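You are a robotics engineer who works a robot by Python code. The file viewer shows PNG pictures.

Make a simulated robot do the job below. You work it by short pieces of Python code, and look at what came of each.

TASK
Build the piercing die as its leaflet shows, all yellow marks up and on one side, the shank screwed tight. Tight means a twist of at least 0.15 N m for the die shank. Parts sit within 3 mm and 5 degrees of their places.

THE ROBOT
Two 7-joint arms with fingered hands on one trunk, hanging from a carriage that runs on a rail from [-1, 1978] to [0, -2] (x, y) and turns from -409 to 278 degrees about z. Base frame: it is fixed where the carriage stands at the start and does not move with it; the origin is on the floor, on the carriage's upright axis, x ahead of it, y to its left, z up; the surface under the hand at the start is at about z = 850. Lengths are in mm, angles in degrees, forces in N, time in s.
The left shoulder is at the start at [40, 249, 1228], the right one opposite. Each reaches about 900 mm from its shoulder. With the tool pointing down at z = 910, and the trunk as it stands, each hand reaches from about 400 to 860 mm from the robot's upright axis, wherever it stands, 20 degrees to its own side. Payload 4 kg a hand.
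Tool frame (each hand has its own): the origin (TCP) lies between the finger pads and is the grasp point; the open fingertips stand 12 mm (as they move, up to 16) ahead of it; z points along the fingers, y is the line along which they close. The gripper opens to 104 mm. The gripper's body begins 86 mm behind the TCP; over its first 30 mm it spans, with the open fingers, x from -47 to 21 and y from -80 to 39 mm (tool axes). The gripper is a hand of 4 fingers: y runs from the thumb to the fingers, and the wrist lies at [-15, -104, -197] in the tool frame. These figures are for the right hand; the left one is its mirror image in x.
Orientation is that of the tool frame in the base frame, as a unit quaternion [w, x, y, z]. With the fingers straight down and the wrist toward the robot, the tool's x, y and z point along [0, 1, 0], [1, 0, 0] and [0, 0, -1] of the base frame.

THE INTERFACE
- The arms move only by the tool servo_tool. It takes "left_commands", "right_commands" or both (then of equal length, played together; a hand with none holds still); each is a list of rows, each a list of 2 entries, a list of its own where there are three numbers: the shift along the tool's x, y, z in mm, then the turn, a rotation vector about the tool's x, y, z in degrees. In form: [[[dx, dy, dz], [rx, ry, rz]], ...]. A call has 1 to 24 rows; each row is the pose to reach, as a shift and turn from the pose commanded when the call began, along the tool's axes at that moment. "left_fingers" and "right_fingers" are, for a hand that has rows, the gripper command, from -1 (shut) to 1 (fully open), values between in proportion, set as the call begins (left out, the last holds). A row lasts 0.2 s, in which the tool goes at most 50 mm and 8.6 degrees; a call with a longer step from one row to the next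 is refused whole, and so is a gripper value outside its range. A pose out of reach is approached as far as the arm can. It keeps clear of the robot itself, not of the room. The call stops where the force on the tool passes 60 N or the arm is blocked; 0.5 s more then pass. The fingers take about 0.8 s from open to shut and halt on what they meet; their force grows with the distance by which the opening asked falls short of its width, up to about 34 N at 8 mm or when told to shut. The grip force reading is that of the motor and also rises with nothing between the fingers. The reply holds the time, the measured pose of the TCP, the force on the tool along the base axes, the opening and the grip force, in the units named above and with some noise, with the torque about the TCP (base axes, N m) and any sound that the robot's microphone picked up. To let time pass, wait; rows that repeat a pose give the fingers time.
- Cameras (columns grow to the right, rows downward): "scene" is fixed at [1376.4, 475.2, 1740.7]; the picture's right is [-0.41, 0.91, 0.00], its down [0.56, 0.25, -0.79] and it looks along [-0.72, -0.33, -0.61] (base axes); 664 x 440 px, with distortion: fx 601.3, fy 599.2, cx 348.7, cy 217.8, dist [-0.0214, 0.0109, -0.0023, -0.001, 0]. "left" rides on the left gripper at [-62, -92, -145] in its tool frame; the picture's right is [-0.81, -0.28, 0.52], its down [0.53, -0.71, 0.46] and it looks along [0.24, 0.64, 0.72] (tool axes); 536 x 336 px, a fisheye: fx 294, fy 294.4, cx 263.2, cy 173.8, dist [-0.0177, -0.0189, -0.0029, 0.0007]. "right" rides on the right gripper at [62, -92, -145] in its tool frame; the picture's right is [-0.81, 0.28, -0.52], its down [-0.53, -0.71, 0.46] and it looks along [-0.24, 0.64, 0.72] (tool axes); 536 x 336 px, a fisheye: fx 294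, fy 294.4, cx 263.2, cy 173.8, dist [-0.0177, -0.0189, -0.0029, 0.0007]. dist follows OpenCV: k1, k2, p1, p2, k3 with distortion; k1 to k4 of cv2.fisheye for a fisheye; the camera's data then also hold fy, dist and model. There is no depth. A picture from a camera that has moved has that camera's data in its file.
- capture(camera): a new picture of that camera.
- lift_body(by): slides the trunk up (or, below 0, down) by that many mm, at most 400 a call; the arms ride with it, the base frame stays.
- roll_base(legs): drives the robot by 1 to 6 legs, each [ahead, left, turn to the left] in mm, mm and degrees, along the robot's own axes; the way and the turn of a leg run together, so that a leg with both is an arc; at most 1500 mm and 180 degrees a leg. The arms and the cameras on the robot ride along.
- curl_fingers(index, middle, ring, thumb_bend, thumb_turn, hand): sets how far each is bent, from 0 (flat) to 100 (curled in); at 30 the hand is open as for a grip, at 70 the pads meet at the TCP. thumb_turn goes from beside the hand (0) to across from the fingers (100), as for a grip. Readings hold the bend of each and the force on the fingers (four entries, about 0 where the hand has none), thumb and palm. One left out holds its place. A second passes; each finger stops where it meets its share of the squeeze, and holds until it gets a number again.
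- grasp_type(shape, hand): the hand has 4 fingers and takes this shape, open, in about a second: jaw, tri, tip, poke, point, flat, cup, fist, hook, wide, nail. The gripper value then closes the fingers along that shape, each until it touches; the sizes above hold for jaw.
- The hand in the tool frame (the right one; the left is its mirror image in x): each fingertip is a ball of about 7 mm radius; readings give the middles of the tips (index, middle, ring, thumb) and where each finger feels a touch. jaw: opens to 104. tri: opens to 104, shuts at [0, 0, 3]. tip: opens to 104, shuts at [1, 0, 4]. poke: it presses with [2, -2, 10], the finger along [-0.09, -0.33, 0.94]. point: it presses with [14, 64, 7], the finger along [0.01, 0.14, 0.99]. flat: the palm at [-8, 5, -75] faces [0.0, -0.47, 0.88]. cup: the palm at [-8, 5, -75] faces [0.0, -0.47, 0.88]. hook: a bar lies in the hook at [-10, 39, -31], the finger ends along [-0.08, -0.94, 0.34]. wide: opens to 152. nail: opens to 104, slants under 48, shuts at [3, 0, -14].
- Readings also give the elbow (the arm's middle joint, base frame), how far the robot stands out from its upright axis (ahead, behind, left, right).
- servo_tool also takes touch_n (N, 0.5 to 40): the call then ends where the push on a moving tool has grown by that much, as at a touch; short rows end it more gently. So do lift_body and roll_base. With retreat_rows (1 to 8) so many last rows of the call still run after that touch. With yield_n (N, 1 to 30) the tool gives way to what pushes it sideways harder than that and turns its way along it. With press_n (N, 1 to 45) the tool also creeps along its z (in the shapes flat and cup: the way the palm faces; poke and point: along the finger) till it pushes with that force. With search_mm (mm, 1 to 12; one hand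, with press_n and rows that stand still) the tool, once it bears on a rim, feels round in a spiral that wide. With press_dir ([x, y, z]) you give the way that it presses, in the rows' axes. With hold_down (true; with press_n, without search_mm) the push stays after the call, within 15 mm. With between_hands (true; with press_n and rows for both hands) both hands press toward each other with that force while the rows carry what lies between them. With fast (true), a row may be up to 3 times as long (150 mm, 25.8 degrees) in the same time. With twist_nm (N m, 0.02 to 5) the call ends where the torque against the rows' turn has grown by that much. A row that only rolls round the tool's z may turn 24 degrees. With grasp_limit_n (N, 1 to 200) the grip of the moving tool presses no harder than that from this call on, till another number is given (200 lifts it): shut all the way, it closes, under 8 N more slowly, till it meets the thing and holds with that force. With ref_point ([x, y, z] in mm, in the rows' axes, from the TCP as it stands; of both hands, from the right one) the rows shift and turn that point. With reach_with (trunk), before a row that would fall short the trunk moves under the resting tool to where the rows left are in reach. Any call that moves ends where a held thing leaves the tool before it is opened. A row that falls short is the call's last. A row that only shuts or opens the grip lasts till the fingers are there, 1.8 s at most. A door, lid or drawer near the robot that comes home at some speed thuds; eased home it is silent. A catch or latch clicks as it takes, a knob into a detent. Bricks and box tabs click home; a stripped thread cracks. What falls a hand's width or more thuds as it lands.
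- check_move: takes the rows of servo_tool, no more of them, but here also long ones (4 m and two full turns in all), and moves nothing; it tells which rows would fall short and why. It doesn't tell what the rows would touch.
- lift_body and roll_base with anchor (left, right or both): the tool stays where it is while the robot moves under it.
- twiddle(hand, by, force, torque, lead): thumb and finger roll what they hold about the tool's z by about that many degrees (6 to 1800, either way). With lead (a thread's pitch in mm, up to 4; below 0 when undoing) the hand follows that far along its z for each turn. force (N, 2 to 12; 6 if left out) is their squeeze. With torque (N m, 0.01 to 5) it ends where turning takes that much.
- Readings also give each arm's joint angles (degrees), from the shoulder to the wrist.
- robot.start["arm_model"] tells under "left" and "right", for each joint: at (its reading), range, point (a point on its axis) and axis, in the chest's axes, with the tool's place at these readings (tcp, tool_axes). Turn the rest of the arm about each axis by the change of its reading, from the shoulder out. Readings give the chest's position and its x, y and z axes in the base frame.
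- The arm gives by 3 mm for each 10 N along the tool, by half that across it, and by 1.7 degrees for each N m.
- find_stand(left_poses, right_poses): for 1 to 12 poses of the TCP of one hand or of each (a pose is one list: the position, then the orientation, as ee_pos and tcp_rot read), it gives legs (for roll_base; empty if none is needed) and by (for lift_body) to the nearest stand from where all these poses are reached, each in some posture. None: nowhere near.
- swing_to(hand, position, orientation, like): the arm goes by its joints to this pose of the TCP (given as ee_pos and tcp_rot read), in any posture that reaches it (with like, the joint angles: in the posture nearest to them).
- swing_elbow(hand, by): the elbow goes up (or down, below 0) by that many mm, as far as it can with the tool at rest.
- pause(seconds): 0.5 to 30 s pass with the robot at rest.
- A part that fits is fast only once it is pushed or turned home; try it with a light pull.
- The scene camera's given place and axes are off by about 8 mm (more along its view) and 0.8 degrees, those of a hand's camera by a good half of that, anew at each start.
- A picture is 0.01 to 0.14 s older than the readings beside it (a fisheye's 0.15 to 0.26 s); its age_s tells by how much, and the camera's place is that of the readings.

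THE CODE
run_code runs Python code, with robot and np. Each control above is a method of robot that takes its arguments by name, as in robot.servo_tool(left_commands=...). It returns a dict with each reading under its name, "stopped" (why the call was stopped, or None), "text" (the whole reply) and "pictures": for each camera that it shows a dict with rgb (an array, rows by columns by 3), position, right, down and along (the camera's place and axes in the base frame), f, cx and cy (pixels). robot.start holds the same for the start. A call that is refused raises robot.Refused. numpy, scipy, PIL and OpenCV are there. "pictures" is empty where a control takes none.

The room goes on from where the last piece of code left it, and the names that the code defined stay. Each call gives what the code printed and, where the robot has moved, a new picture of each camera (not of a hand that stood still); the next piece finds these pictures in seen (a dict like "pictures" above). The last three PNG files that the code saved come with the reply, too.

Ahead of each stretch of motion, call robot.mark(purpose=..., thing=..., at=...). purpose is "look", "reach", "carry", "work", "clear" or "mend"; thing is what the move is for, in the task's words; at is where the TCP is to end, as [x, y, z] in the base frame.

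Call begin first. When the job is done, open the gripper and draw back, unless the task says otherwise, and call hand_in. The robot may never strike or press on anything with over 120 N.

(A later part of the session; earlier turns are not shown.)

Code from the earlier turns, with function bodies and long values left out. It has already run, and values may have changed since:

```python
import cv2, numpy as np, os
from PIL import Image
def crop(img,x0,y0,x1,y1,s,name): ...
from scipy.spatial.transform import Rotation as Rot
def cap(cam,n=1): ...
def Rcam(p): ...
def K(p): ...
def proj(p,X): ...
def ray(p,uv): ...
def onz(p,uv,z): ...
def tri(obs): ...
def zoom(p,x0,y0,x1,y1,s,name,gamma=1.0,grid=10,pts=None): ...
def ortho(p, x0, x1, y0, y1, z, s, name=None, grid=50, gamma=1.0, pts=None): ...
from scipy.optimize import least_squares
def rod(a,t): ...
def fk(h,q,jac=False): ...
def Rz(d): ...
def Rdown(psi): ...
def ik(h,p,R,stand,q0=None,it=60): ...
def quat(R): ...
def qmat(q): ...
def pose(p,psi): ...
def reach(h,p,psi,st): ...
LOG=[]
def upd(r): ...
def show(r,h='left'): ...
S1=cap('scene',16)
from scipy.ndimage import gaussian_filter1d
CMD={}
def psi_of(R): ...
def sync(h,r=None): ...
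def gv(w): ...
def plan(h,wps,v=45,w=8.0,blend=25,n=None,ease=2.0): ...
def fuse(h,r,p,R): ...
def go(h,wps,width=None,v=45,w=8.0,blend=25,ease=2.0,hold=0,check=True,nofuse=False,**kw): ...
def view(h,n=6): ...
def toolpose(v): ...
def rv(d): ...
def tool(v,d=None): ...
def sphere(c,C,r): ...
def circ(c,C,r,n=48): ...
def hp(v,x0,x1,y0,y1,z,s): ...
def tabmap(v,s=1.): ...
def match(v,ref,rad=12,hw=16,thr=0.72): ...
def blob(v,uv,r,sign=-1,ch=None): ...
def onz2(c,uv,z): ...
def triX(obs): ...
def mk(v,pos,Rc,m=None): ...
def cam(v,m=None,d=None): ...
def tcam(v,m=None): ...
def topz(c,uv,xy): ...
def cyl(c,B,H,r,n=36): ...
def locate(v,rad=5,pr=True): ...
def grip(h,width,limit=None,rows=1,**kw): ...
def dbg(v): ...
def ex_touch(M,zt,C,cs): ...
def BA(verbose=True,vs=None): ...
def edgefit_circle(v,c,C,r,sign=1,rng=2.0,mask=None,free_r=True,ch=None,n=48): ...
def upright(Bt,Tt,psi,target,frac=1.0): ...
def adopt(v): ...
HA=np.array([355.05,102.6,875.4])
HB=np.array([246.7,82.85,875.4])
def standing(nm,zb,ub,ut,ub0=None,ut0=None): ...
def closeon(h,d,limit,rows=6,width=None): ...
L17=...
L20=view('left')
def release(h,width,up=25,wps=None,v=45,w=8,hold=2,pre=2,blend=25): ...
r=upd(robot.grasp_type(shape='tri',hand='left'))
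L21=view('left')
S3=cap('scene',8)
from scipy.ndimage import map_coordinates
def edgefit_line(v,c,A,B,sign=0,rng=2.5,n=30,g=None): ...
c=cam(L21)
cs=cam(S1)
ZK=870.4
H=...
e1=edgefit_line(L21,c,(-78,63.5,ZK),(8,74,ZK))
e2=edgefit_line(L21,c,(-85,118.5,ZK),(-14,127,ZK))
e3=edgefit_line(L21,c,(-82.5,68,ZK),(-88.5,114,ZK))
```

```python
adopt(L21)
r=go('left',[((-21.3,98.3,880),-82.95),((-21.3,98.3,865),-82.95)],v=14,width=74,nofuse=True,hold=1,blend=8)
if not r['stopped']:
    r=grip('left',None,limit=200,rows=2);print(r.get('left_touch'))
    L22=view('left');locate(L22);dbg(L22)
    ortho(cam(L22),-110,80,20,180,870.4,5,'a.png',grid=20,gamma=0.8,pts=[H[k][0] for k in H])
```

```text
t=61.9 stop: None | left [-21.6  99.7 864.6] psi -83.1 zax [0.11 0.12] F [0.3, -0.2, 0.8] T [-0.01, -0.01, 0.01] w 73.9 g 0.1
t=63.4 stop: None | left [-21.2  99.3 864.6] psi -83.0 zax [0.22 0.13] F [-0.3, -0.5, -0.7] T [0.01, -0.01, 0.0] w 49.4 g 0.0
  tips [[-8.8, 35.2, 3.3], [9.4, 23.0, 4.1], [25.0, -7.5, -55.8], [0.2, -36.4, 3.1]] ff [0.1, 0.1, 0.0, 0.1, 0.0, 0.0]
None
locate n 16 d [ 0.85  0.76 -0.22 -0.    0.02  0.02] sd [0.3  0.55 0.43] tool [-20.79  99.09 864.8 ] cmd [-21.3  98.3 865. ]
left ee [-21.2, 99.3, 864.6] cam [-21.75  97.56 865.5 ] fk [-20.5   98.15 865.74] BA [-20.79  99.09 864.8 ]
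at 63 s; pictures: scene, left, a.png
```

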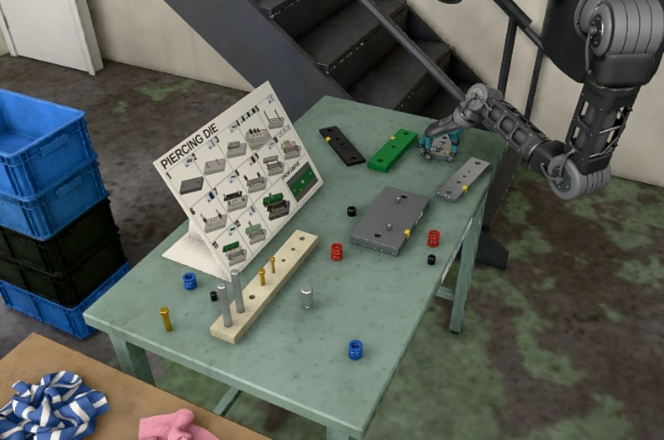

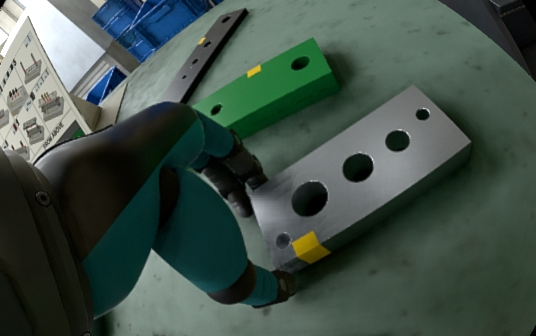

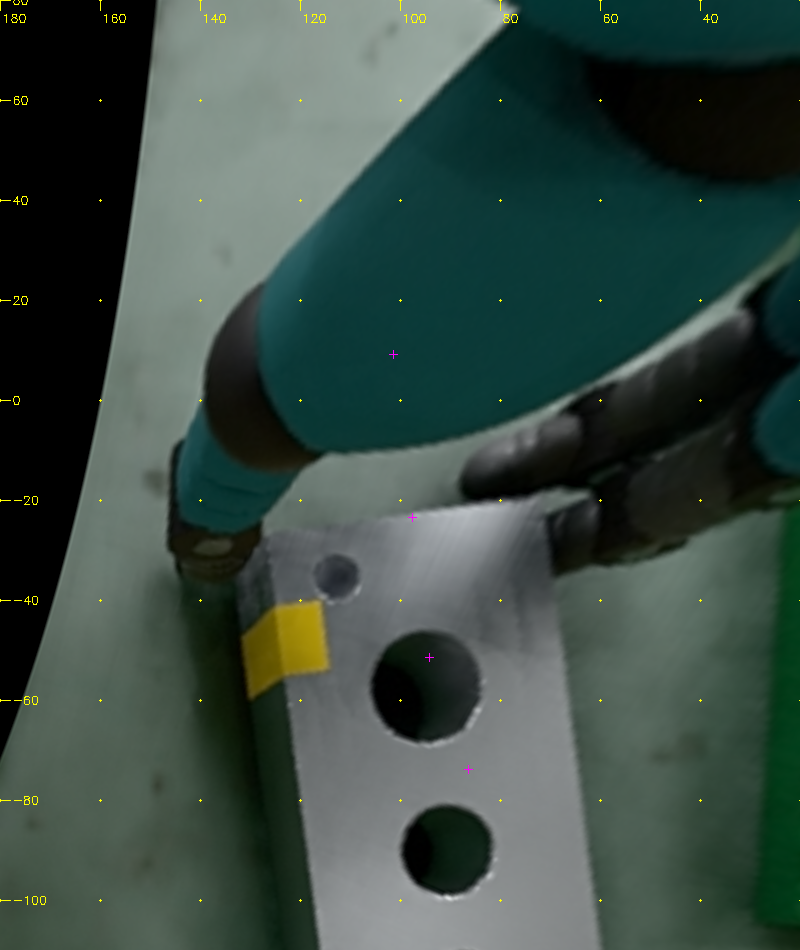

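```python
for l in LOG[-3:]:
    print('\n'.join(x for x in l['text'].split('\n') if not x.startswith('right')));print('-----')
print(os.listdir('pics')[-12:])
A=cap('left',1);S3=cap('scene',6)
print(A['position'],A['age_s'],np.abs(A['rgbf']-L22['rgbf']).mean())
a=zoom(S3,360,95,500,205,7,None,gamma=.8)
Image.fromarray(a).save('a.png')
zoom(A,180,60,500,336,3.5,'b.png',gamma=.7,grid=20);
```

```text
time: 56.0
left_ee_pos: [-18.3, 100.0, 903.3]
left_tcp_rot: [-0.001, 0.998, 0.06, 0.002]
left_wrist_force: [0.0, 1.0, 0.2]
left_torque: [-0.01, -0.02, 0.0]
left_gripper_width: 94.6
left_grasp_force: 0.0
left_shape: tri
left_bend: [30.0, 34.0, 95.0, 33.0, 97.0]
left_finger forces: [0.0, 0.0, 0.1, 0.0, 0.1, 0.0]
left_fingertips: [[-7.7, 59.1, 2.7], [9.4, 54.0, 4.6], [25.0, -7.5, -55.8], [-0.1, -59.4, 1.9]]
left_joint angles: [-3.4, -1.1, -65.3, 102.9, -30.2, -76.6, 46.6]
left_elbow: [207.7, 473.6, 1056.4]
trunk travel left (down, up): [-500.0, 263.0]
robot x, y, heading: [0.7, 412.6, -65.2]
stands out: [638.0, 94.0, 314.0, 553.0]
chest position: [0.7, 412.9, 1379.2]
chest axes: [[0.4224, -0.9064, 0.0], [0.9064, 0.4224, 0.0], [0.0, 0.0, 1.0]]
-----
time: 61.9
left_ee_pos: [-21.6, 99.7, 864.6]
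left_tcp_rot: [-0.001, 0.998, 0.06, 0.001]
left_wrist_force: [0.3, -0.2, 0.8]
left_torque: [-0.01, -0.01, 0.01]
left_gripper_width: 73.9
left_grasp_force: 0.1
left_shape: tri
left_bend: [41.0, 41.0, 95.0, 42.0, 99.0]
left_finger forces: [0.0, 0.0, 0.0, 0.0, 0.0, 0.0]
left_fingertips: [[-9.2, 43.7, 4.4], [8.9, 44.7, 4.6], [25.0, -7.5, -55.8], [-0.9, -45.4, 3.2]]
left_joint angles: [-2.9, -0.8, -65.8, 96.9, -30.8, -71.6, 50.4]
left_elbow: [209.6, 471.9, 1055.2]
left joints allow a turn about the tool's z of: [180.0, -20.0]
trunk travel left (down, up): [-500.0, 263.0]
robot x, y, heading: [0.7, 412.6, -65.2]
stands out: [638.0, 94.0, 314.0, 552.0]
chest position: [0.6, 413.0, 1378.5]
chest axes: [[0.4224, -0.9064, -0.0001], [0.9064, 0.4224, 0.0], [0.0001, -0.0001, 1.0]]
-----
time: 63.4
left_ee_pos: [-21.2, 99.3, 864.6]
left_tcp_rot: [-0.001, 0.998, 0.061, 0.002]
left_wrist_force: [-0.3, -0.5, -0.7]
left_mean force: [0.31, -0.39, 0.02]
left_torque: [0.01, -0.01, 0.0]
left_gripper_width: 49.4
left_grasp_force: 0.0
left_shape: tri
left_bend: [49.0, 57.0, 95.0, 49.0, 100.0]
left_finger forces: [0.1, 0.1, 0.0, 0.1, 0.0, 0.0]
left_fingertips: [[-8.8, 35.2, 3.3], [9.4, 23.0, 4.1], [25.0, -7.5, -55.8], [0.2, -36.4, 3.1]]
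left_joint angles: [-2.9, -0.8, -65.7, 96.9, -30.7, -71.6, 50.3]
left_elbow: [209.6, 471.9, 1055.2]
left joints allow a turn about the tool's z of: [180.0, -20.0]
trunk travel left (down, up): [-500.0, 263.0]
robot x, y, heading: [0.7, 412.6, -65.2]
stands out: [638.0, 94.0, 314.0, 552.0]
chest position: [0.7, 412.9, 1378.5]
chest axes: [[0.4224, -0.9064, 0.0], [0.9064, 0.4224, 0.0], [0.0, 0.0, 1.0]]
-----
['274_left.png', '298_scene.json', '082_scene.json', '019_scene.png', '120_left.json', '012_scene.json', '267_left.json', '045_right.png', '279_left.json', '061_left.png', '085_scene.json', '238_right.png']
[ -95.   180.6 1009.7] 0.183 1.2753761
at 63 s; pictures: a.png, b.png
```

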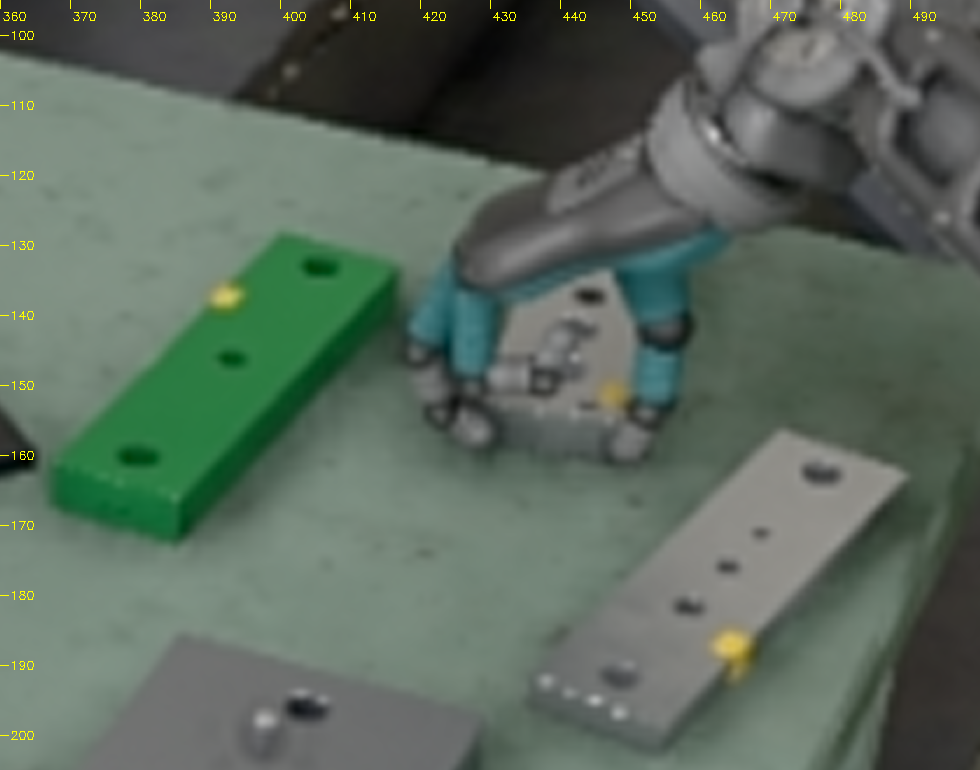

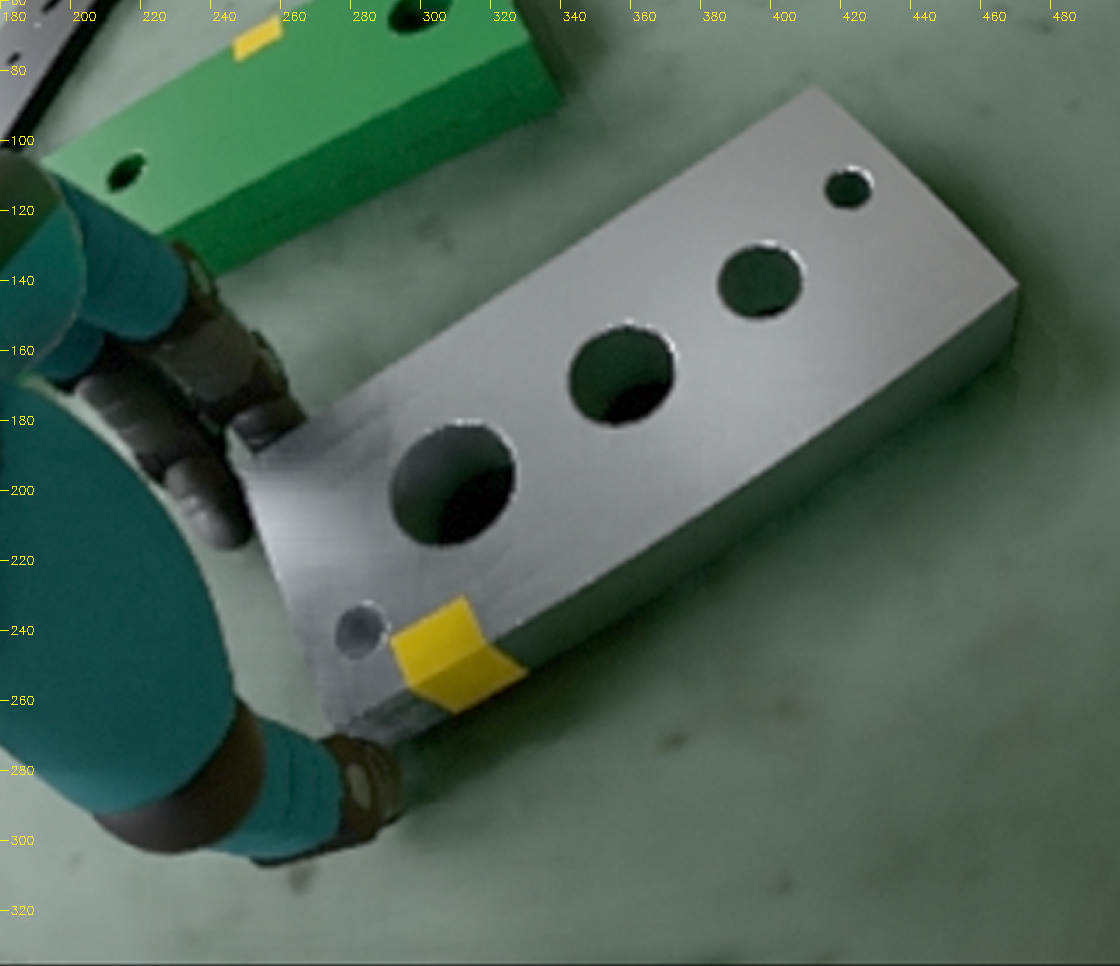

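```python
BLK=dict(dB=(-54.2,-5),S=(-31,0),M=(-2.95,0),L=(30,0),dA=(54.1,14.9));BLKR=dict(dB=4.45,S=7.45,M=9.43,L=11.43,dA=4.45)
def fit2d(model,meas):
    a=np.array(model,float);b=np.array(meas,float)[:,:2];ac=a.mean(0);bc=b.mean(0)
    Hh_=(a-ac).T@(b-bc);th=np.arctan2(Hh_[0,1]-Hh_[1,0],Hh_[0,0]+Hh_[1,1]);R2=Rz(np.degrees(th))[:2,:2]
    t=bc-R2@ac;return t,np.degrees(th),np.round(np.linalg.norm(a@R2.T+t-b,axis=1),2)
c=cam(L22);M_=[]
for k,u in (('dA',(283.5,240)),('L',(309,198)),('M',(357.5,167)),('S',(397,140.3)),('dB',(422,113.5))):
    C,r_,e=edgefit_circle(L22,c,onz(c,u,ZK-.4),BLKR[k],rng=1.5);M_.append(C);print(k,C,r_,e)
t,th,e=fit2d([BLK[k] for k in ('dA','L','M','S','dB')],M_);print(t,th,e)
robot.mark(purpose='mend',thing='die block',at=[float(t[0]),float(t[1]),865])
adopt(L22)
r=grip('left',76,limit=200)
g=np.r_[t+Rz(th)[:2,:2]@[-.8,0],865]
r=go('left',[(g,th-90)],v=25,nofuse=True,hold=2)
if r:
    print(r['left_joint angles'],r['left_fingertips'])
    L23=view('left');locate(L23);dbg(L23)
    ortho(cam(L23),-170,20,10,170,870.4,5,'a.png',grid=20,gamma=0.8,pts=M_)
```

```text
dA [-35.04 112.45 870.  ] 4.569669938293842 0.16040789171218298
L [-57.1   94.66 870.  ] 11.422823407727986 0.17602234395935462
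M [-89.87  90.44 870.  ] 9.45587007389539 0.16081784943699193
S [-117.51   86.83  870.  ] 7.488594643836937 0.14871668085051334
dB [-139.73   79.03  870.  ] 4.448742084097643 0.20658841221788357
[-86.8   90.82] 7.309312381302079 [0.03 0.06 0.15 0.06 0.2 ]
t=64.1 stop: None | left [-21.2  99.3 864.6] psi -83.0 zax [0.11 0.12] F [0.6, -0.2, 0.0] T [0.02, -0.01, -0.01] w 75.4 g 0.0
  tips [[-9.2, 44.8, 3.9], [7.8, 44.6, 4.1], [25.0, -7.5, -55.8], [0.4, -46.4, 3.0]] ff [0.0, 0.0, 0.0, 0.1, 0.1, 0.1]
t=65.6 stop: None | left [-86.8  89.3 864.2] psi -82.5 zax [0.22 0.13] F [-0.4, -0.1, 0.4] T [-0.01, 0.0, -0.02] w 75.9 g 0.1
[7.8, -7.6, -78.4, 85.6, -26.7, -77.3, 63.8] [[-9.2, 44.8, 3.9], [7.8, 44.6, 4.1], [25.0, -7.5, -55.8], [0.4, -46.4, 3.0]]
locate n 23 d [-0.42  0.46 -0.04 -0.03 -0.01 -0.01] sd [0.25 0.5  0.41] tool [-87.15  90.57 865.4 ] cmd [-87.59  90.72 865.  ]
left ee [-86.8, 89.3, 864.2] cam [-86.59  91.14 866.6 ] fk [-86.46  90.81 865.03] BA [-87.15  90.57 865.4 ]
at 66 s; pictures: scene, left, a.png
```

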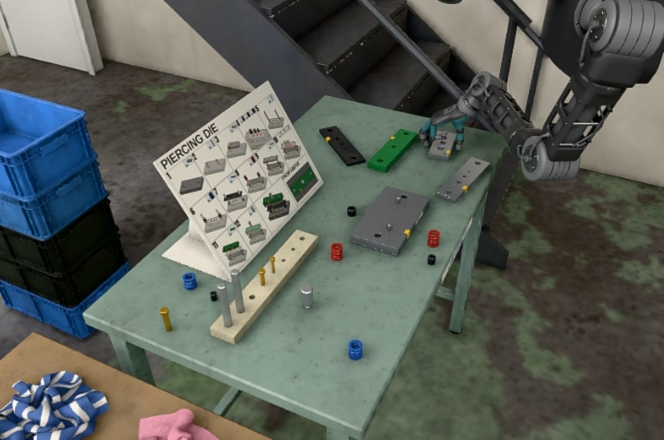

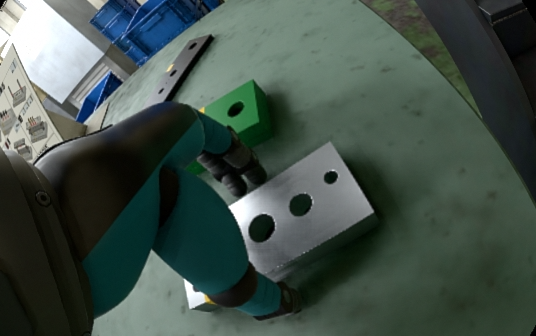

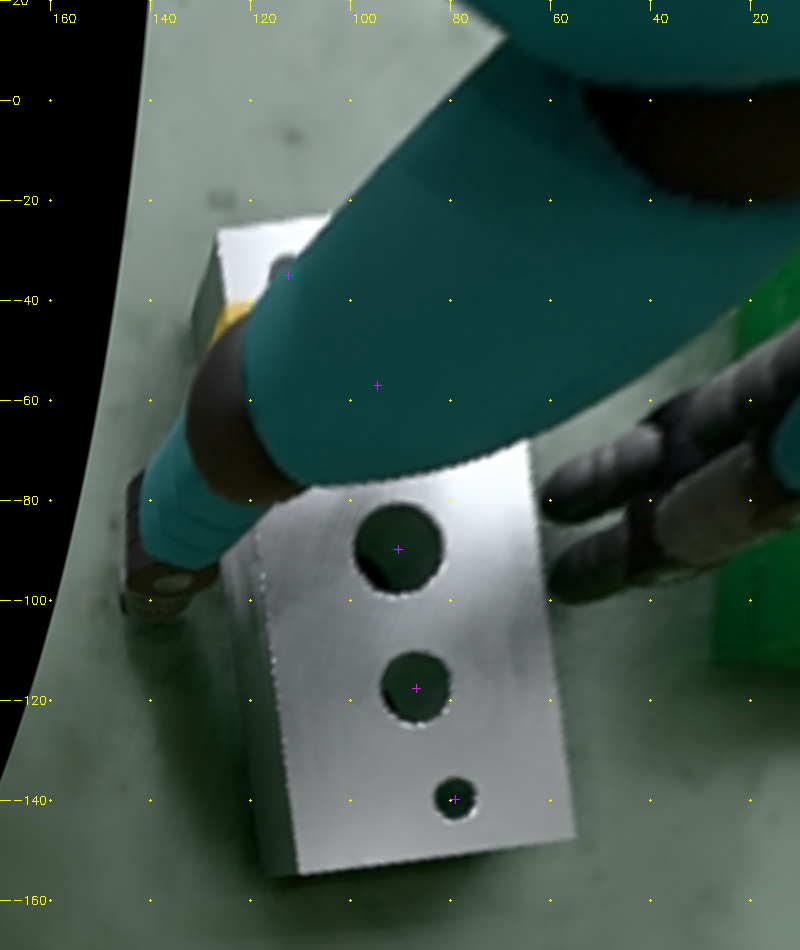

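```python
adopt(L23)
def blockpose(v,guess_t,guess_th,z,keys=('M','S','dB')):
    c=cam(v);M_=[]
    for k in keys:
        g=np.r_[guess_t+Rz(guess_th)[:2,:2]@BLK[k],z-.4];C,r_,e=edgefit_circle(v,c,g,BLKR[k],rng=2.5);M_.append(C)
    return fit2d([BLK[k] for k in keys],M_)
r=grip('left',None,limit=12,rows=1);print(r.get('left_touch'))
A=[cap('left',1) for i in range(3)]
print([float(np.abs(a['rgbf']-A[0]['rgbf']).mean()) for a in A])
L24=view('left',3);locate(L24);print(blockpose(L24,t,th,ZK))
ortho(cam(L24),-170,20,10,170,870.4,5,'a.png',grid=20,gamma=0.8,pts=M_);
```

```text
t=67.1 stop: None | left [-86.8  89.2 864.2] psi -82.5 zax [0.11 0.12] F [0.0, -0.9, -0.2] T [-0.01, 0.0, -0.02] w 51.5 g 11.7
  tips [[-8.5, 33.3, 4.0], [7.9, 32.4, 3.8], [24.6, -7.2, -58.2], [-0.5, -32.7, 2.9]] ff [3.9, 4.5, 0.1, 0.1, 7.9, 0.0]
[[-7.6, 27.5, 4.4], [8.6, 28.5, 4.4], None, [0.3, -28.6, 2.8]]
[0.0, 4.51875114440918, 3.358009099960327]
locate n 22 d [ 0.29  0.06 -0.15 -0.03  0.   -0.01] sd [0.25 0.53 0.42] tool [-86.45  90.08 865.28] cmd [-87.15  90.57 865.4 ]
(array([-86.36,  90.43]), np.float64(7.0924935436731475), array([0.09, 0.02, 0.11]))
at 67 s; pictures: scene, left, a.png
```

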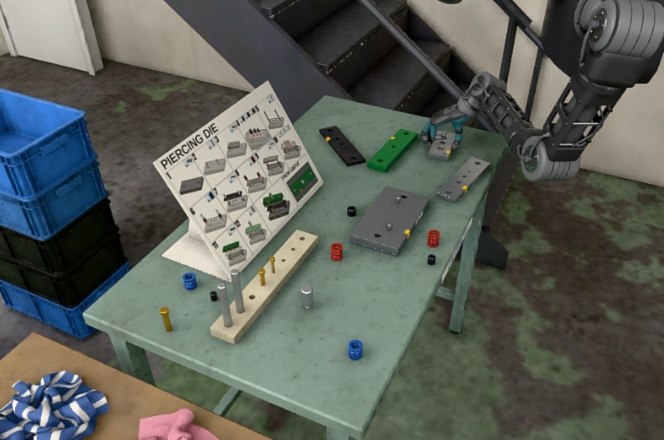

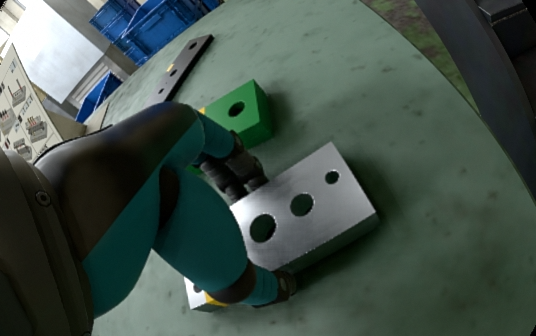

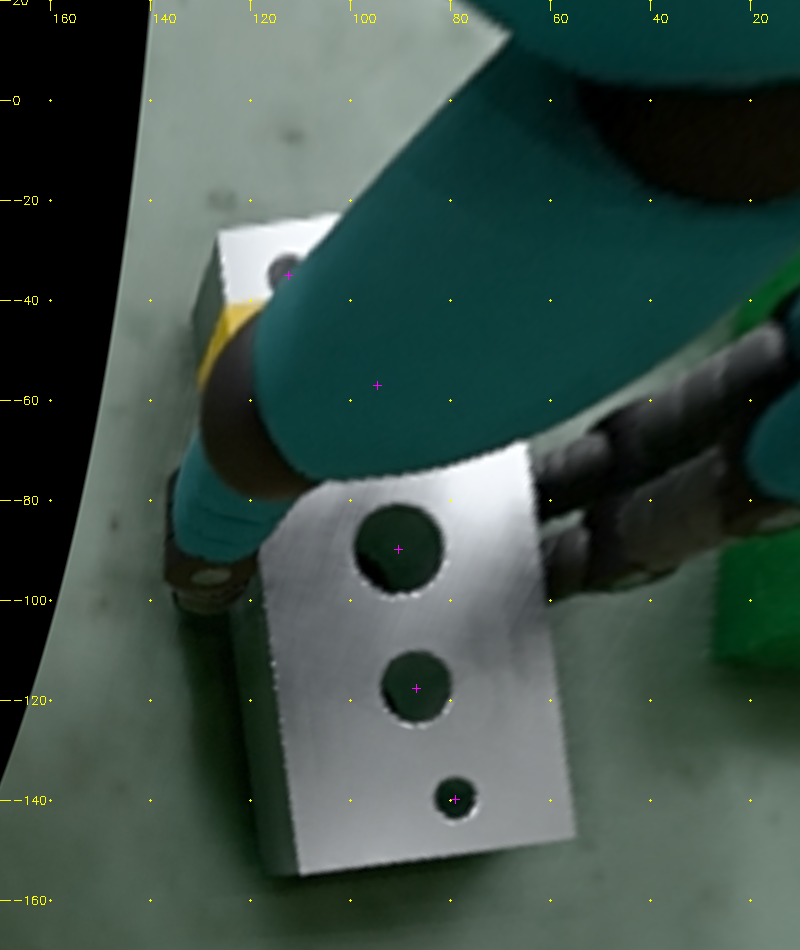

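```python
r=grip('left',None,limit=20,rows=2);print(r.get('left_touch'))
L24=view('left',3);locate(L24);bp=blockpose(L24,t,th,ZK);print(bp)
if np.linalg.norm(bp[0]-t)<2 and r['left_finger forces'][4]>6:
    robot.mark(purpose='carry',thing='die block',at=[301,88,890])
    adopt(L24);p0,R0_=tool(L24)
    BK_R=R0_.T@Rz(bp[1]);BK_t=R0_.T@(np.r_[bp[0],ZK]-p0)   # block top centre in the tool frame
    r=go('left',[(p0+[0,0,14],None)],v=5,nofuse=True,hold=2)
    print(r['left_fingertips'],r.get('left_touch'),r['left_finger forces'],r.get('left_mean force'))
    L25=view('left',3);locate(L25);p,R=tool(L25);S3=cap('scene',4)
    P=[p+R@(BK_t+BK_R@[*BLK[k],-.4]) for k in BLK]
    c=cam(L25);zoom(L25,170,120,400,336,5,'a.png',gamma=.8,pts=np.vstack([circ(c,q,BLKR[k]) for q,k in zip(P,BLK)]))
```

```text
t=67.8 stop: None | left [-86.6  89.2 864.1] psi -82.5 zax [0.11 0.12] F [1.2, 0.0, -0.8] T [0.02, 0.01, 0.03] w 47.3 g 20.1
  tips [[-9.3, 31.5, 4.4], [8.5, 32.6, 3.5], [24.7, -6.2, -63.9], [-0.5, -32.7, 2.9]] ff [9.9, 10.0, 0.1, 0.0, 19.7, 0.1]
[[-7.8, 27.8, 4.2], [8.1, 28.3, 4.2], None, [0.5, -28.0, 2.7]]
locate n 23 d [-0.31  0.62 -0.66 -0.01 -0.   -0.02] sd [0.25 0.48 0.4 ] tool [-86.88  90.61 864.72] cmd [-87.15  90.57 865.4 ]
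(array([-86.68,  90.6 ]), np.float64(7.374463780318873), array([0.11, 0.09, 0.18]))
t=69.5 stop: None | left [-86.2  90.4 878.1] psi -82.5 zax [0.22 0.13] F [0.4, -1.0, -10.8] T [-0.01, 0.01, 0.0] w 45.9 g 19.8
[[-9.3, 31.5, 4.4], [8.5, 32.6, 3.5], [24.4, -5.0, -65.2], [-0.5, -32.7, 2.9]] [[-8.8, 28.0, 4.7], [8.2, 28.2, 3.6], None, [0.1, -27.8, 2.6]] [9.5, 9.7, 0.0, 0.1, 19.1, 0.0] [0.54, 0.05, -9.98]
locate n 25 d [-0.68  0.71 -0.21  0.01  0.    0.01] sd [0.24 0.46 0.38] tool [-87.65  91.27 878.07] cmd [-86.88  90.61 878.72]
at 70 s; pictures: scene, left, a.png
```

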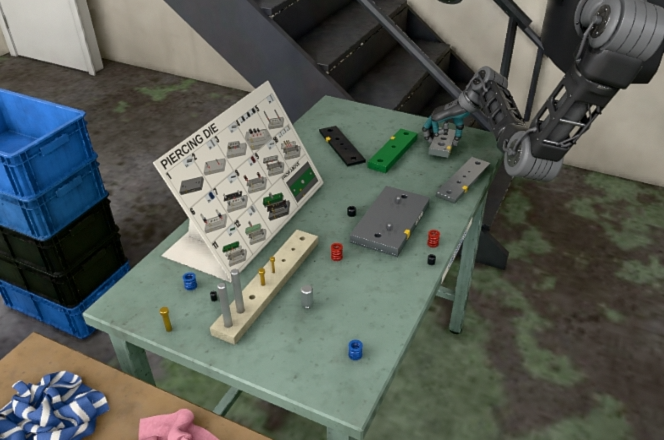

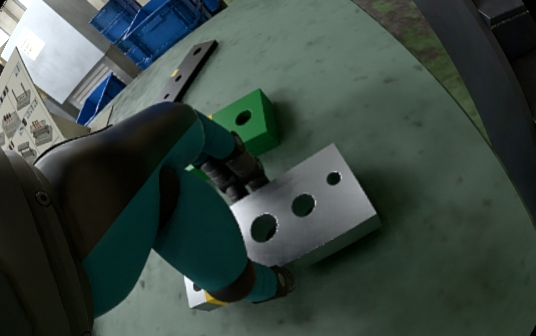

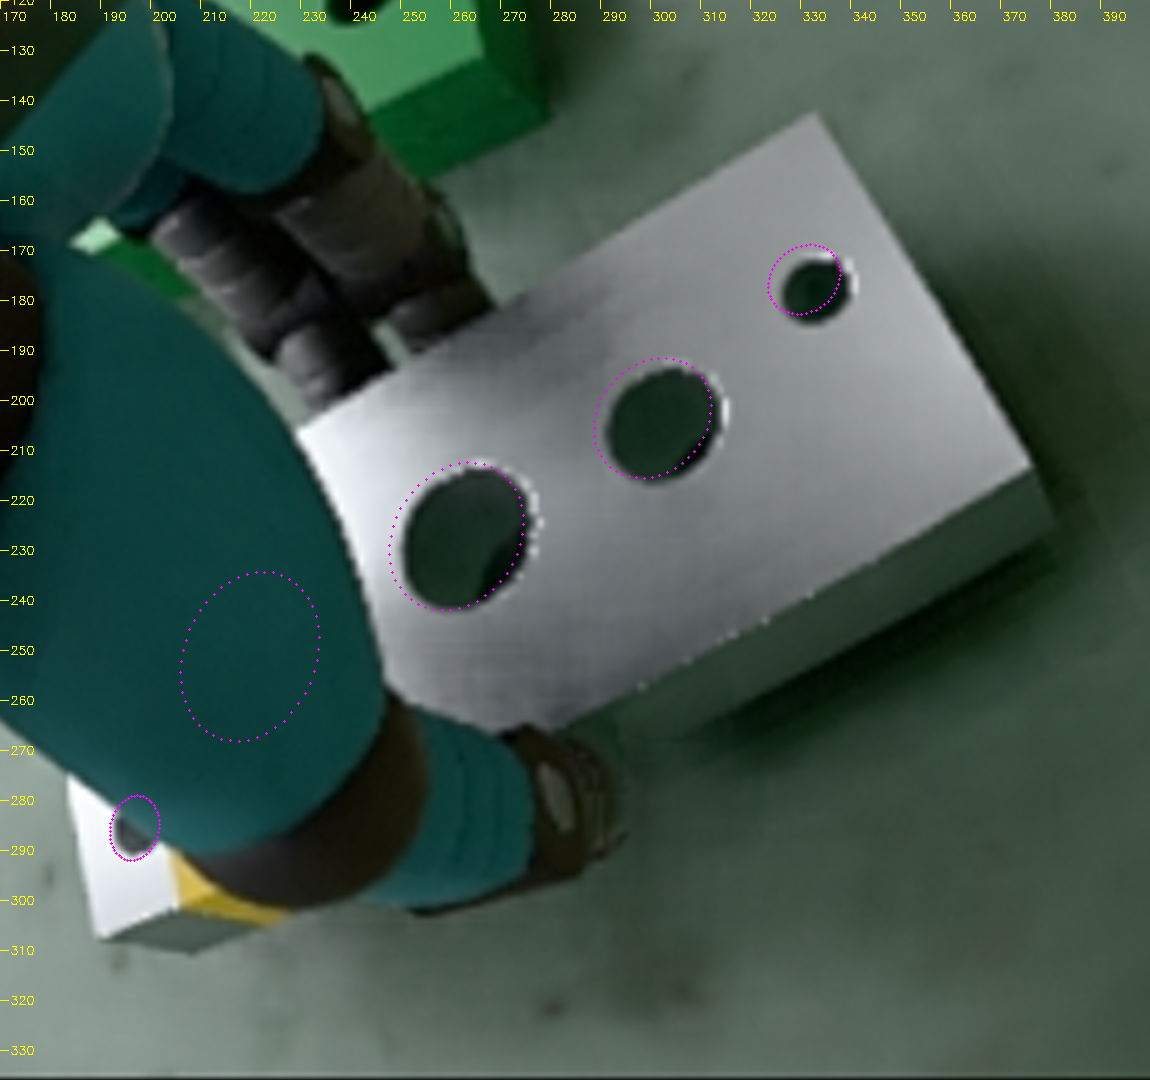

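```python
adopt(L25)
DIE_C=np.array([300.95,87.85]);DIE_A=-0.14
r=go('left',[((-80,91,925),-83),((285,88,930),-90),((301,88,915),-90.1)],v=36,nofuse=True,hold=2,ease=2.5)
print(r['left_fingertips'],r.get('left_touch'),r['left_finger forces'],r.get('left_mean force'))
L26=view('left');locate(L26);dbg(L26);p,R=tool(L26);S3=cap('scene',10)
P=[p+R@(BK_t+BK_R@[*BLK[k],-.4]) for k in BLK]
c=cam(L26);zoom(L26,170,120,400,336,5,'a.png',gamma=.8,pts=np.vstack([circ(c,q,BLKR[k]) for q,k in zip(P,BLK)]))
zoom(S3,360,170,430,250,12,'b.png',gamma=.8);
```

```text
t=73.2 stop: None | left [301.   85.6 915.1] psi -89.8 zax [-0.23  0.23] F [0.0, 0.1, -9.8] T [0.0, 0.0, 0.01] w 46.2 g 20.0
[[-9.3, 31.5, 4.4], [8.5, 32.6, 3.5], [24.8, -4.4, -65.3], [-0.5, -32.7, 2.9]] [[-8.5, 28.1, 4.2], [7.8, 28.5, 3.9], None, [0.1, -28.1, 3.5]] [9.6, 10.0, 0.1, 0.0, 19.3, 0.0] [-0.01, -0.14, -10.32]
locate n 50 d [-0.24 -0.07 -0.42 -0.01  0.01 -0.04] sd [0.2  0.21 0.21] tool [300.26  85.87 914.74] cmd [301.  88. 915.]
left ee [301.0, 85.6, 915.1] cam [300.19  86.63 915.09] fk [300.6   85.39 915.44] BA [300.26  85.87 914.74]
at 73 s; pictures: scene, left, a.png, b.png
```

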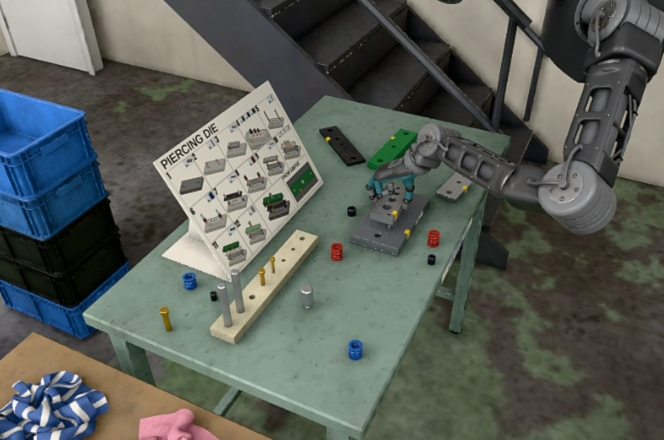

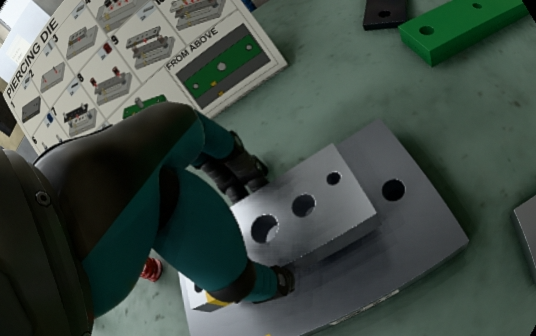

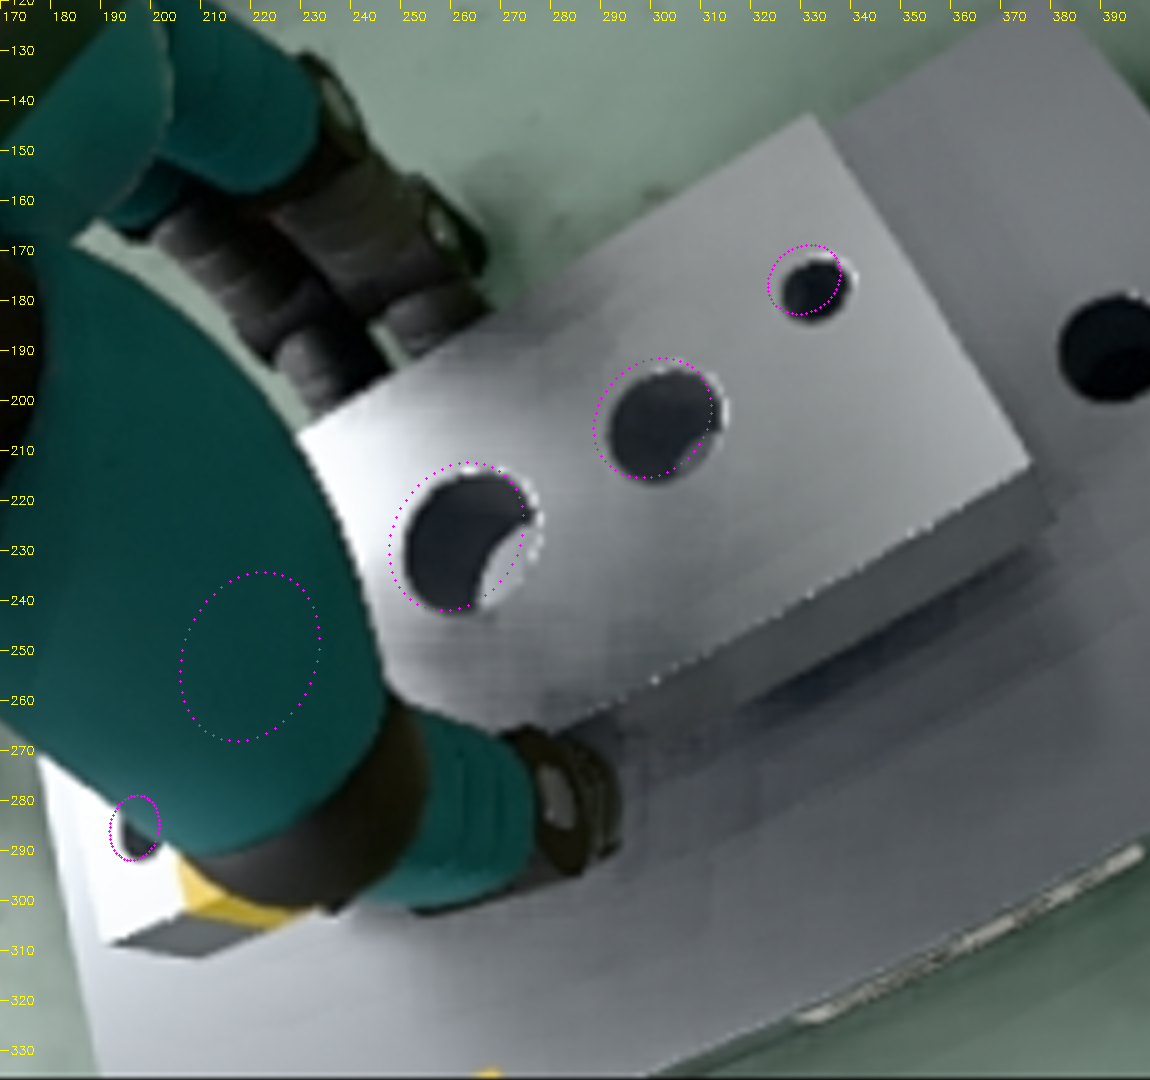

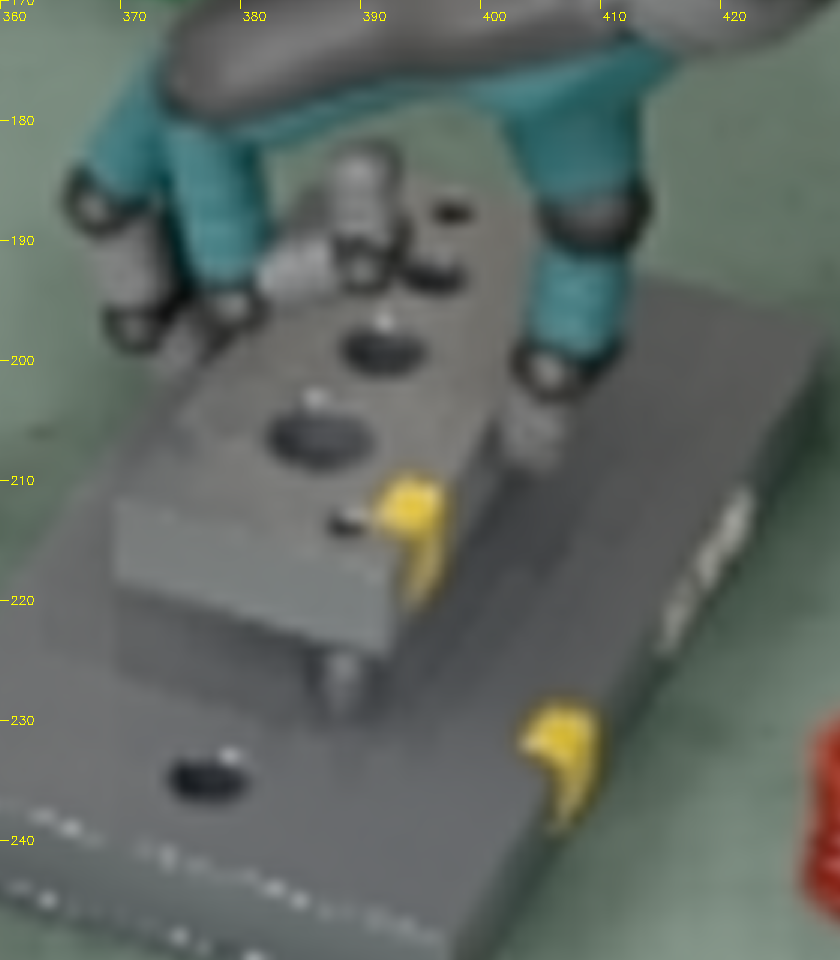

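```python
def handmask(v):
    b=cv2.GaussianBlur(v['rgbf'],(0,0),1)+2
    teal=((b[...,0]/b[...,1]<0.62)&(b[...,2]/b[...,1]>0.8)&(b[...,2]/b[...,1]<1.25)&(b[...,1]>25)).astype(np.uint8)
    teal=cv2.morphologyEx(teal,cv2.MORPH_OPEN,np.ones((3,3),np.uint8))
    if v['model']!='fisheye': return cv2.dilate(teal,np.ones((5,5),np.uint8))
    m=cv2.dilate(teal,np.ones((7,7),np.uint8));tc=tcam(v);h=v['h']
    u=proj(tc,np.array(v['r'][h+'_fingertips'][3]));s=1 if h=='left' else -1
    cv2.line(m,(int(u[0]+s*2),int(u[1]+4)),(int(u[0]-s*55),int(u[1]+6)),1,36)
    return m
def platefit(R,t,dims,holes,obs,it=7,rng=3.,prior=(5,3),plot=None,usebottom=True):
    """t: centre of the top face; dims (L,W,T); holes [(u,v,r)]; obs [(view,cam,weight)]"""
    L_,W_,Tk=dims;cr=np.array([[L_,W_,0],[-L_,W_,0],[-L_,-W_,0],[L_,-W_,0]])/2
    data=[]
    for v,c,wt in obs:
        co=R.T@(c['position']-t);P=[];T=[];sg=[];step=2.5 if v['model']=='fisheye' else 4
        for i in range(4):
            a,b=cr[i],cr[(i+1)%4];d=(b-a)/np.linalg.norm(b-a);s=np.arange(4,np.linalg.norm(b-a)-3,step)[:,None];out=np.array([d[1],-d[0],0])
            P.append(a+s*d);T.append(np.tile(d,(len(s),1)));sg.append(np.zeros(len(s)))
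            vis=out@(co-(a+b)/2)/np.linalg.norm(co-(a+b)/2)
            if usebottom and vis>0.25 and Tk*vis*c['f']/np.linalg.norm(co)>4: P.append(a+s*d-[0,0,Tk]);T.append(np.tile(d,(len(s),1)));sg.append(np.zeros(len(s)))
        for u_,v_,r_ in holes:
            if r_*c['f']/np.linalg.norm(co)<2.2: continue
            th=np.linspace(0,2*np.pi,max(12,int(6.28*r_/step*1.6)),endpoint=False);D=np.c_[np.cos(th),np.sin(th),0*th]
            P.append(np.array([u_,v_,-.4])+r_*D);T.append(np.c_[-np.sin(th),np.cos(th),0*th]);sg.append(np.ones(len(th)))
        data.append((v,c,wt,np.vstack(P),np.vstack(T),np.concatenate(sg),handmask(v),(v['rgbf']/255)**1.6))
    R0,t0=R.copy(),t.copy();x=np.zeros(6)
    for k in range(it):
        R,t=rv(x[3:])@R0,t0+x[:3];meas=[];rg=rng if k<2 else 1.5
        for v,c,wt,P,T,sg,m,img in data:
            W=P@R.T+t;uv=proj(c,W);tg=proj(c,W+0.1*T@R.T)-uv;tg/=np.linalg.norm(tg,axis=1)[:,None];nn=np.c_[tg[:,1],-tg[:,0]]
            rr=rg if v['model']=='fisheye' else min(rg,1.5)
            s=np.linspace(-rr,rr,25);q=uv[:,None]+s[None,:,None]*nn[:,None]
            I=cv2.remap(img,q[...,0].astype(np.float32),q[...,1].astype(np.float32),cv2.INTER_CUBIC)
            I=gaussian_filter1d(I,1.5,axis=1,mode='nearest')
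            G=np.linalg.norm(np.gradient(I,axis=1),axis=2)/(s[1]-s[0]);j=G.argmax(1);gm=G.max(1)
            ui=np.clip(np.round(uv).astype(int),0,[m.shape[1]-1,m.shape[0]-1])
            ok=(j>1)&(j<23)&(gm>0.03)&(m[ui[:,1],ui[:,0]]==0)&(uv[:,0]>3)&(uv[:,0]<m.shape[1]-4)&(uv[:,1]>3)&(uv[:,1]<m.shape[0]-4)
            meas.append((c,wt*np.minimum(1,gm[ok]/0.1),P[ok],nn[ok],(uv+s[j][:,None]*nn)[ok]))
        def res(x):
            Rx,tx=rv(x[3:])@R0,t0+x[:3]
            return np.concatenate([w*((proj(c,P@Rx.T+tx)-q)*nn).sum(1)/0.3 for c,w,P,nn,q in meas]+[x[:3]/prior[0],x[3:]/prior[1]])
        s_=least_squares(res,x,loss='cauchy',f_scale=1.2);x=s_.x
    R,t=rv(x[3:])@R0,t0+x[:3]
    sd=np.sqrt(np.diag(np.linalg.inv(s_.jac.T@s_.jac)))
    print('fit n',[len(m[2]) for m in meas],'medres %.2f'%np.median(np.abs(s_.fun)*.3),'t',t,'rot',np.degrees(Rot.from_matrix(R).as_rotvec()),'sd',sd)
    if plot:
        ims=[]
        for v,c,wt,P,T,sg,m,img in data:
            uv=proj(c,P@R.T+t);lo=np.maximum(uv.min(0)-8,0);hi=np.minimum(uv.max(0)+8,[img.shape[1],img.shape[0]]);s=min(760/(hi[1]-lo[1]),900/(hi[0]-lo[0]))
            im=zoom(v,lo[0],lo[1],hi[0],hi[1],s,None,gamma=.75,pts=uv,grid=0);ims.append(np.pad(im,((0,761-im.shape[0]),(0,4),(0,0))))
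        Image.fromarray(np.hstack(ims)).save(plot)
    return R,t
BH=[BLK[k]+(BLKR[k],) for k in BLK]
print('check on the table:');platefit(Rz(7.3),np.r_[t,ZK],(130,55.6,20),BH,[(L24,cam(L24),1)])
Rb,tb=platefit(R@BK_R,p+R@BK_t,(130,55.6,20),BH,[(L26,cam(L26),1)])
Rb,tb=platefit(Rb,tb,(130,55.6,20),BH,[(L26,cam(L26),1),(S3,cam(S3),1)],plot='a.png')
for k,hh in (('dA',HA),('dB',HB)): print(k,tb+Rb@[*BLK[k],-20],hh)
print(edgefit_circle(L26,cam(L26),(215.8,88,875),8.45))
```

```text
check on the table:
fit n [181] medres 0.24 t [-86.76  90.63 870.1 ] rot [0.07 0.45 7.17] sd [0.06 0.1  0.16 0.18 0.2  0.11]
fit n [195] medres 0.16 t [300.07  86.27 918.38] rot [-0.3  -0.37  0.01] sd [0.04 0.07 0.12 0.16 0.16 0.09]
fit n [196, 145] medres 0.25 t [300.01  86.33 918.57] rot [-0.28 -0.75  0.16] sd [0.04 0.07 0.12 0.16 0.19 0.1 ]
dA [354.33 101.28 899.21] [355.05 102.6  875.4 ]
dB [246.09  81.08 897.89] [246.7   82.85 875.4 ]
(array([215.67,  88.14, 875.  ]), np.float64(8.50953647917676), 0.15916866859813195)
at 73 s; pictures: a.png
```

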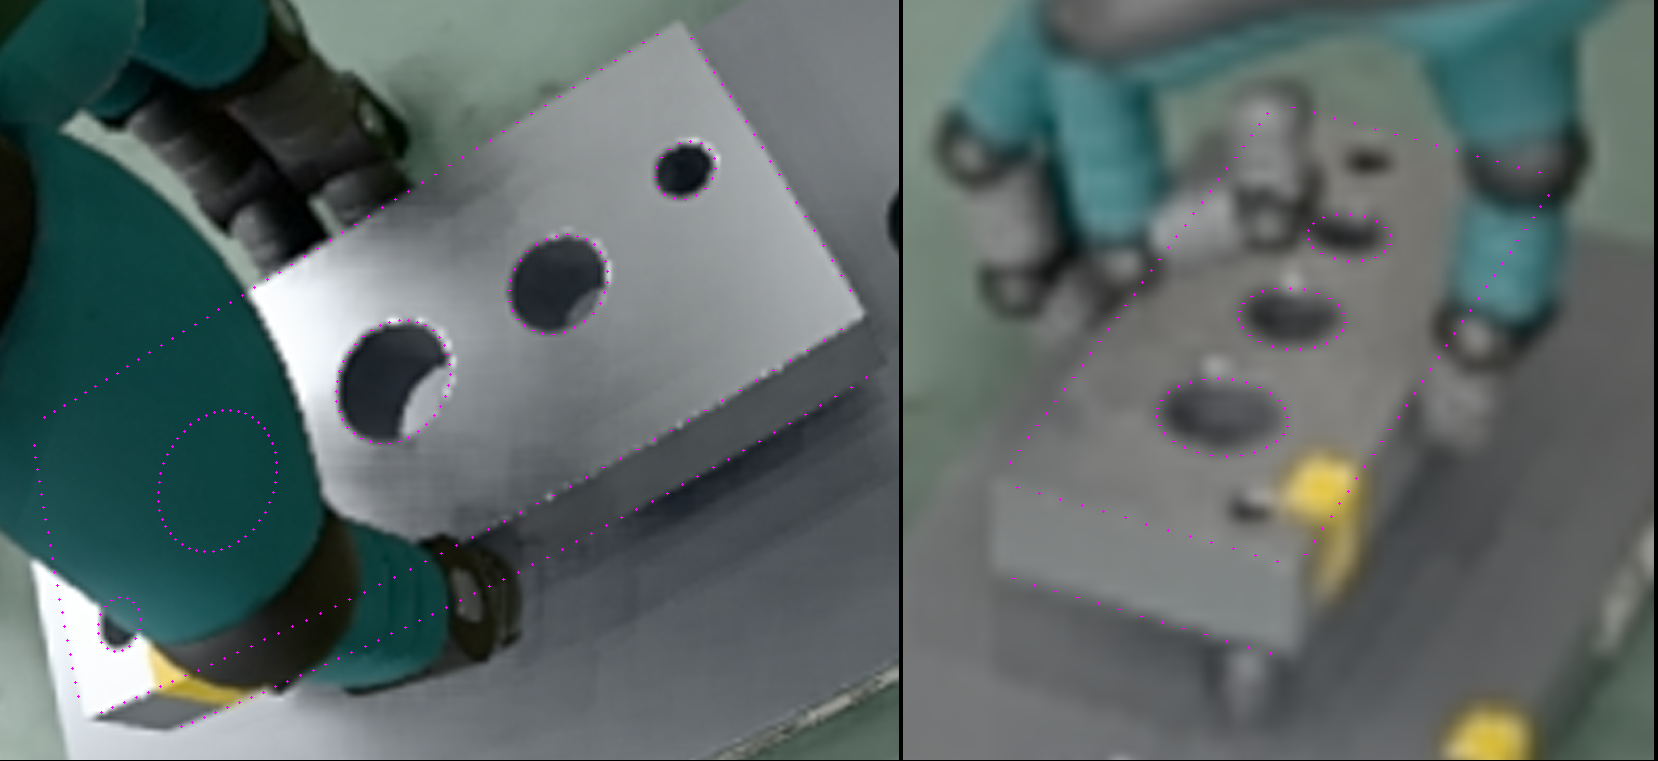

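```python
def inhand(v,Ro,to):
    p,R=tool(v);return R.T@Ro,R.T@(to-p)
def toolfor(ih,Rt,tt):
    R=Rt@ih[0].T;return np.array(tt,float)-R@ih[1],R
ih=inhand(L26,Rb,tb);adopt(L26)
pt,Rt=toolfor(ih,Rz(DIE_A),np.r_[DIE_C,890.5+20+2.5])
r=go('left',[(pt,Rt)],v=3,w=1,nofuse=True,hold=2,ease=1)
L27=view('left');locate(L27);dbg(L27);p,R=tool(L27);S3=cap('scene',6)
Rb,tb=platefit(R@ih[0],p+R@ih[1],(130,55.6,20),BH,[(L27,cam(L27),1),(S3,cam(S3),1)],plot='a.png',prior=(1,.5))
for k,hh in (('dA',HA),('dB',HB)): print(k,tb+Rb@[*BLK[k],-20],hh)
```

```text
t=74.4 stop: None | left [303.   86.8 909.8] psi -90.2 zax [-0.69  0.  ] F [-0.2, 0.1, -10.7] T [-0.03, -0.01, 0.01] w 46.2 g 19.7
locate n 50 d [ 0.16  0.36  0.01 -0.06  0.   -0.03] sd [0.2  0.23 0.26] tool [302.78  87.7  910.12] cmd [301.15  87.41 909.17]
left ee [303.0, 86.8, 909.8] cam [302.6   88.06 910.47] fk [303.85  87.01 910.35] BA [302.78  87.7  910.12]
fit n [198, 146] medres 0.25 t [302.58  88.14 913.83] rot [-0.53 -0.28 -0.34] sd [0.04 0.06 0.11 0.16 0.14 0.08]
dA [356.86 102.53 893.96] [355.05 102.6  875.4 ]
dB [248.45  83.27 893.61] [246.7   82.85 875.4 ]
at 74 s; pictures: scene, left, a.png
```

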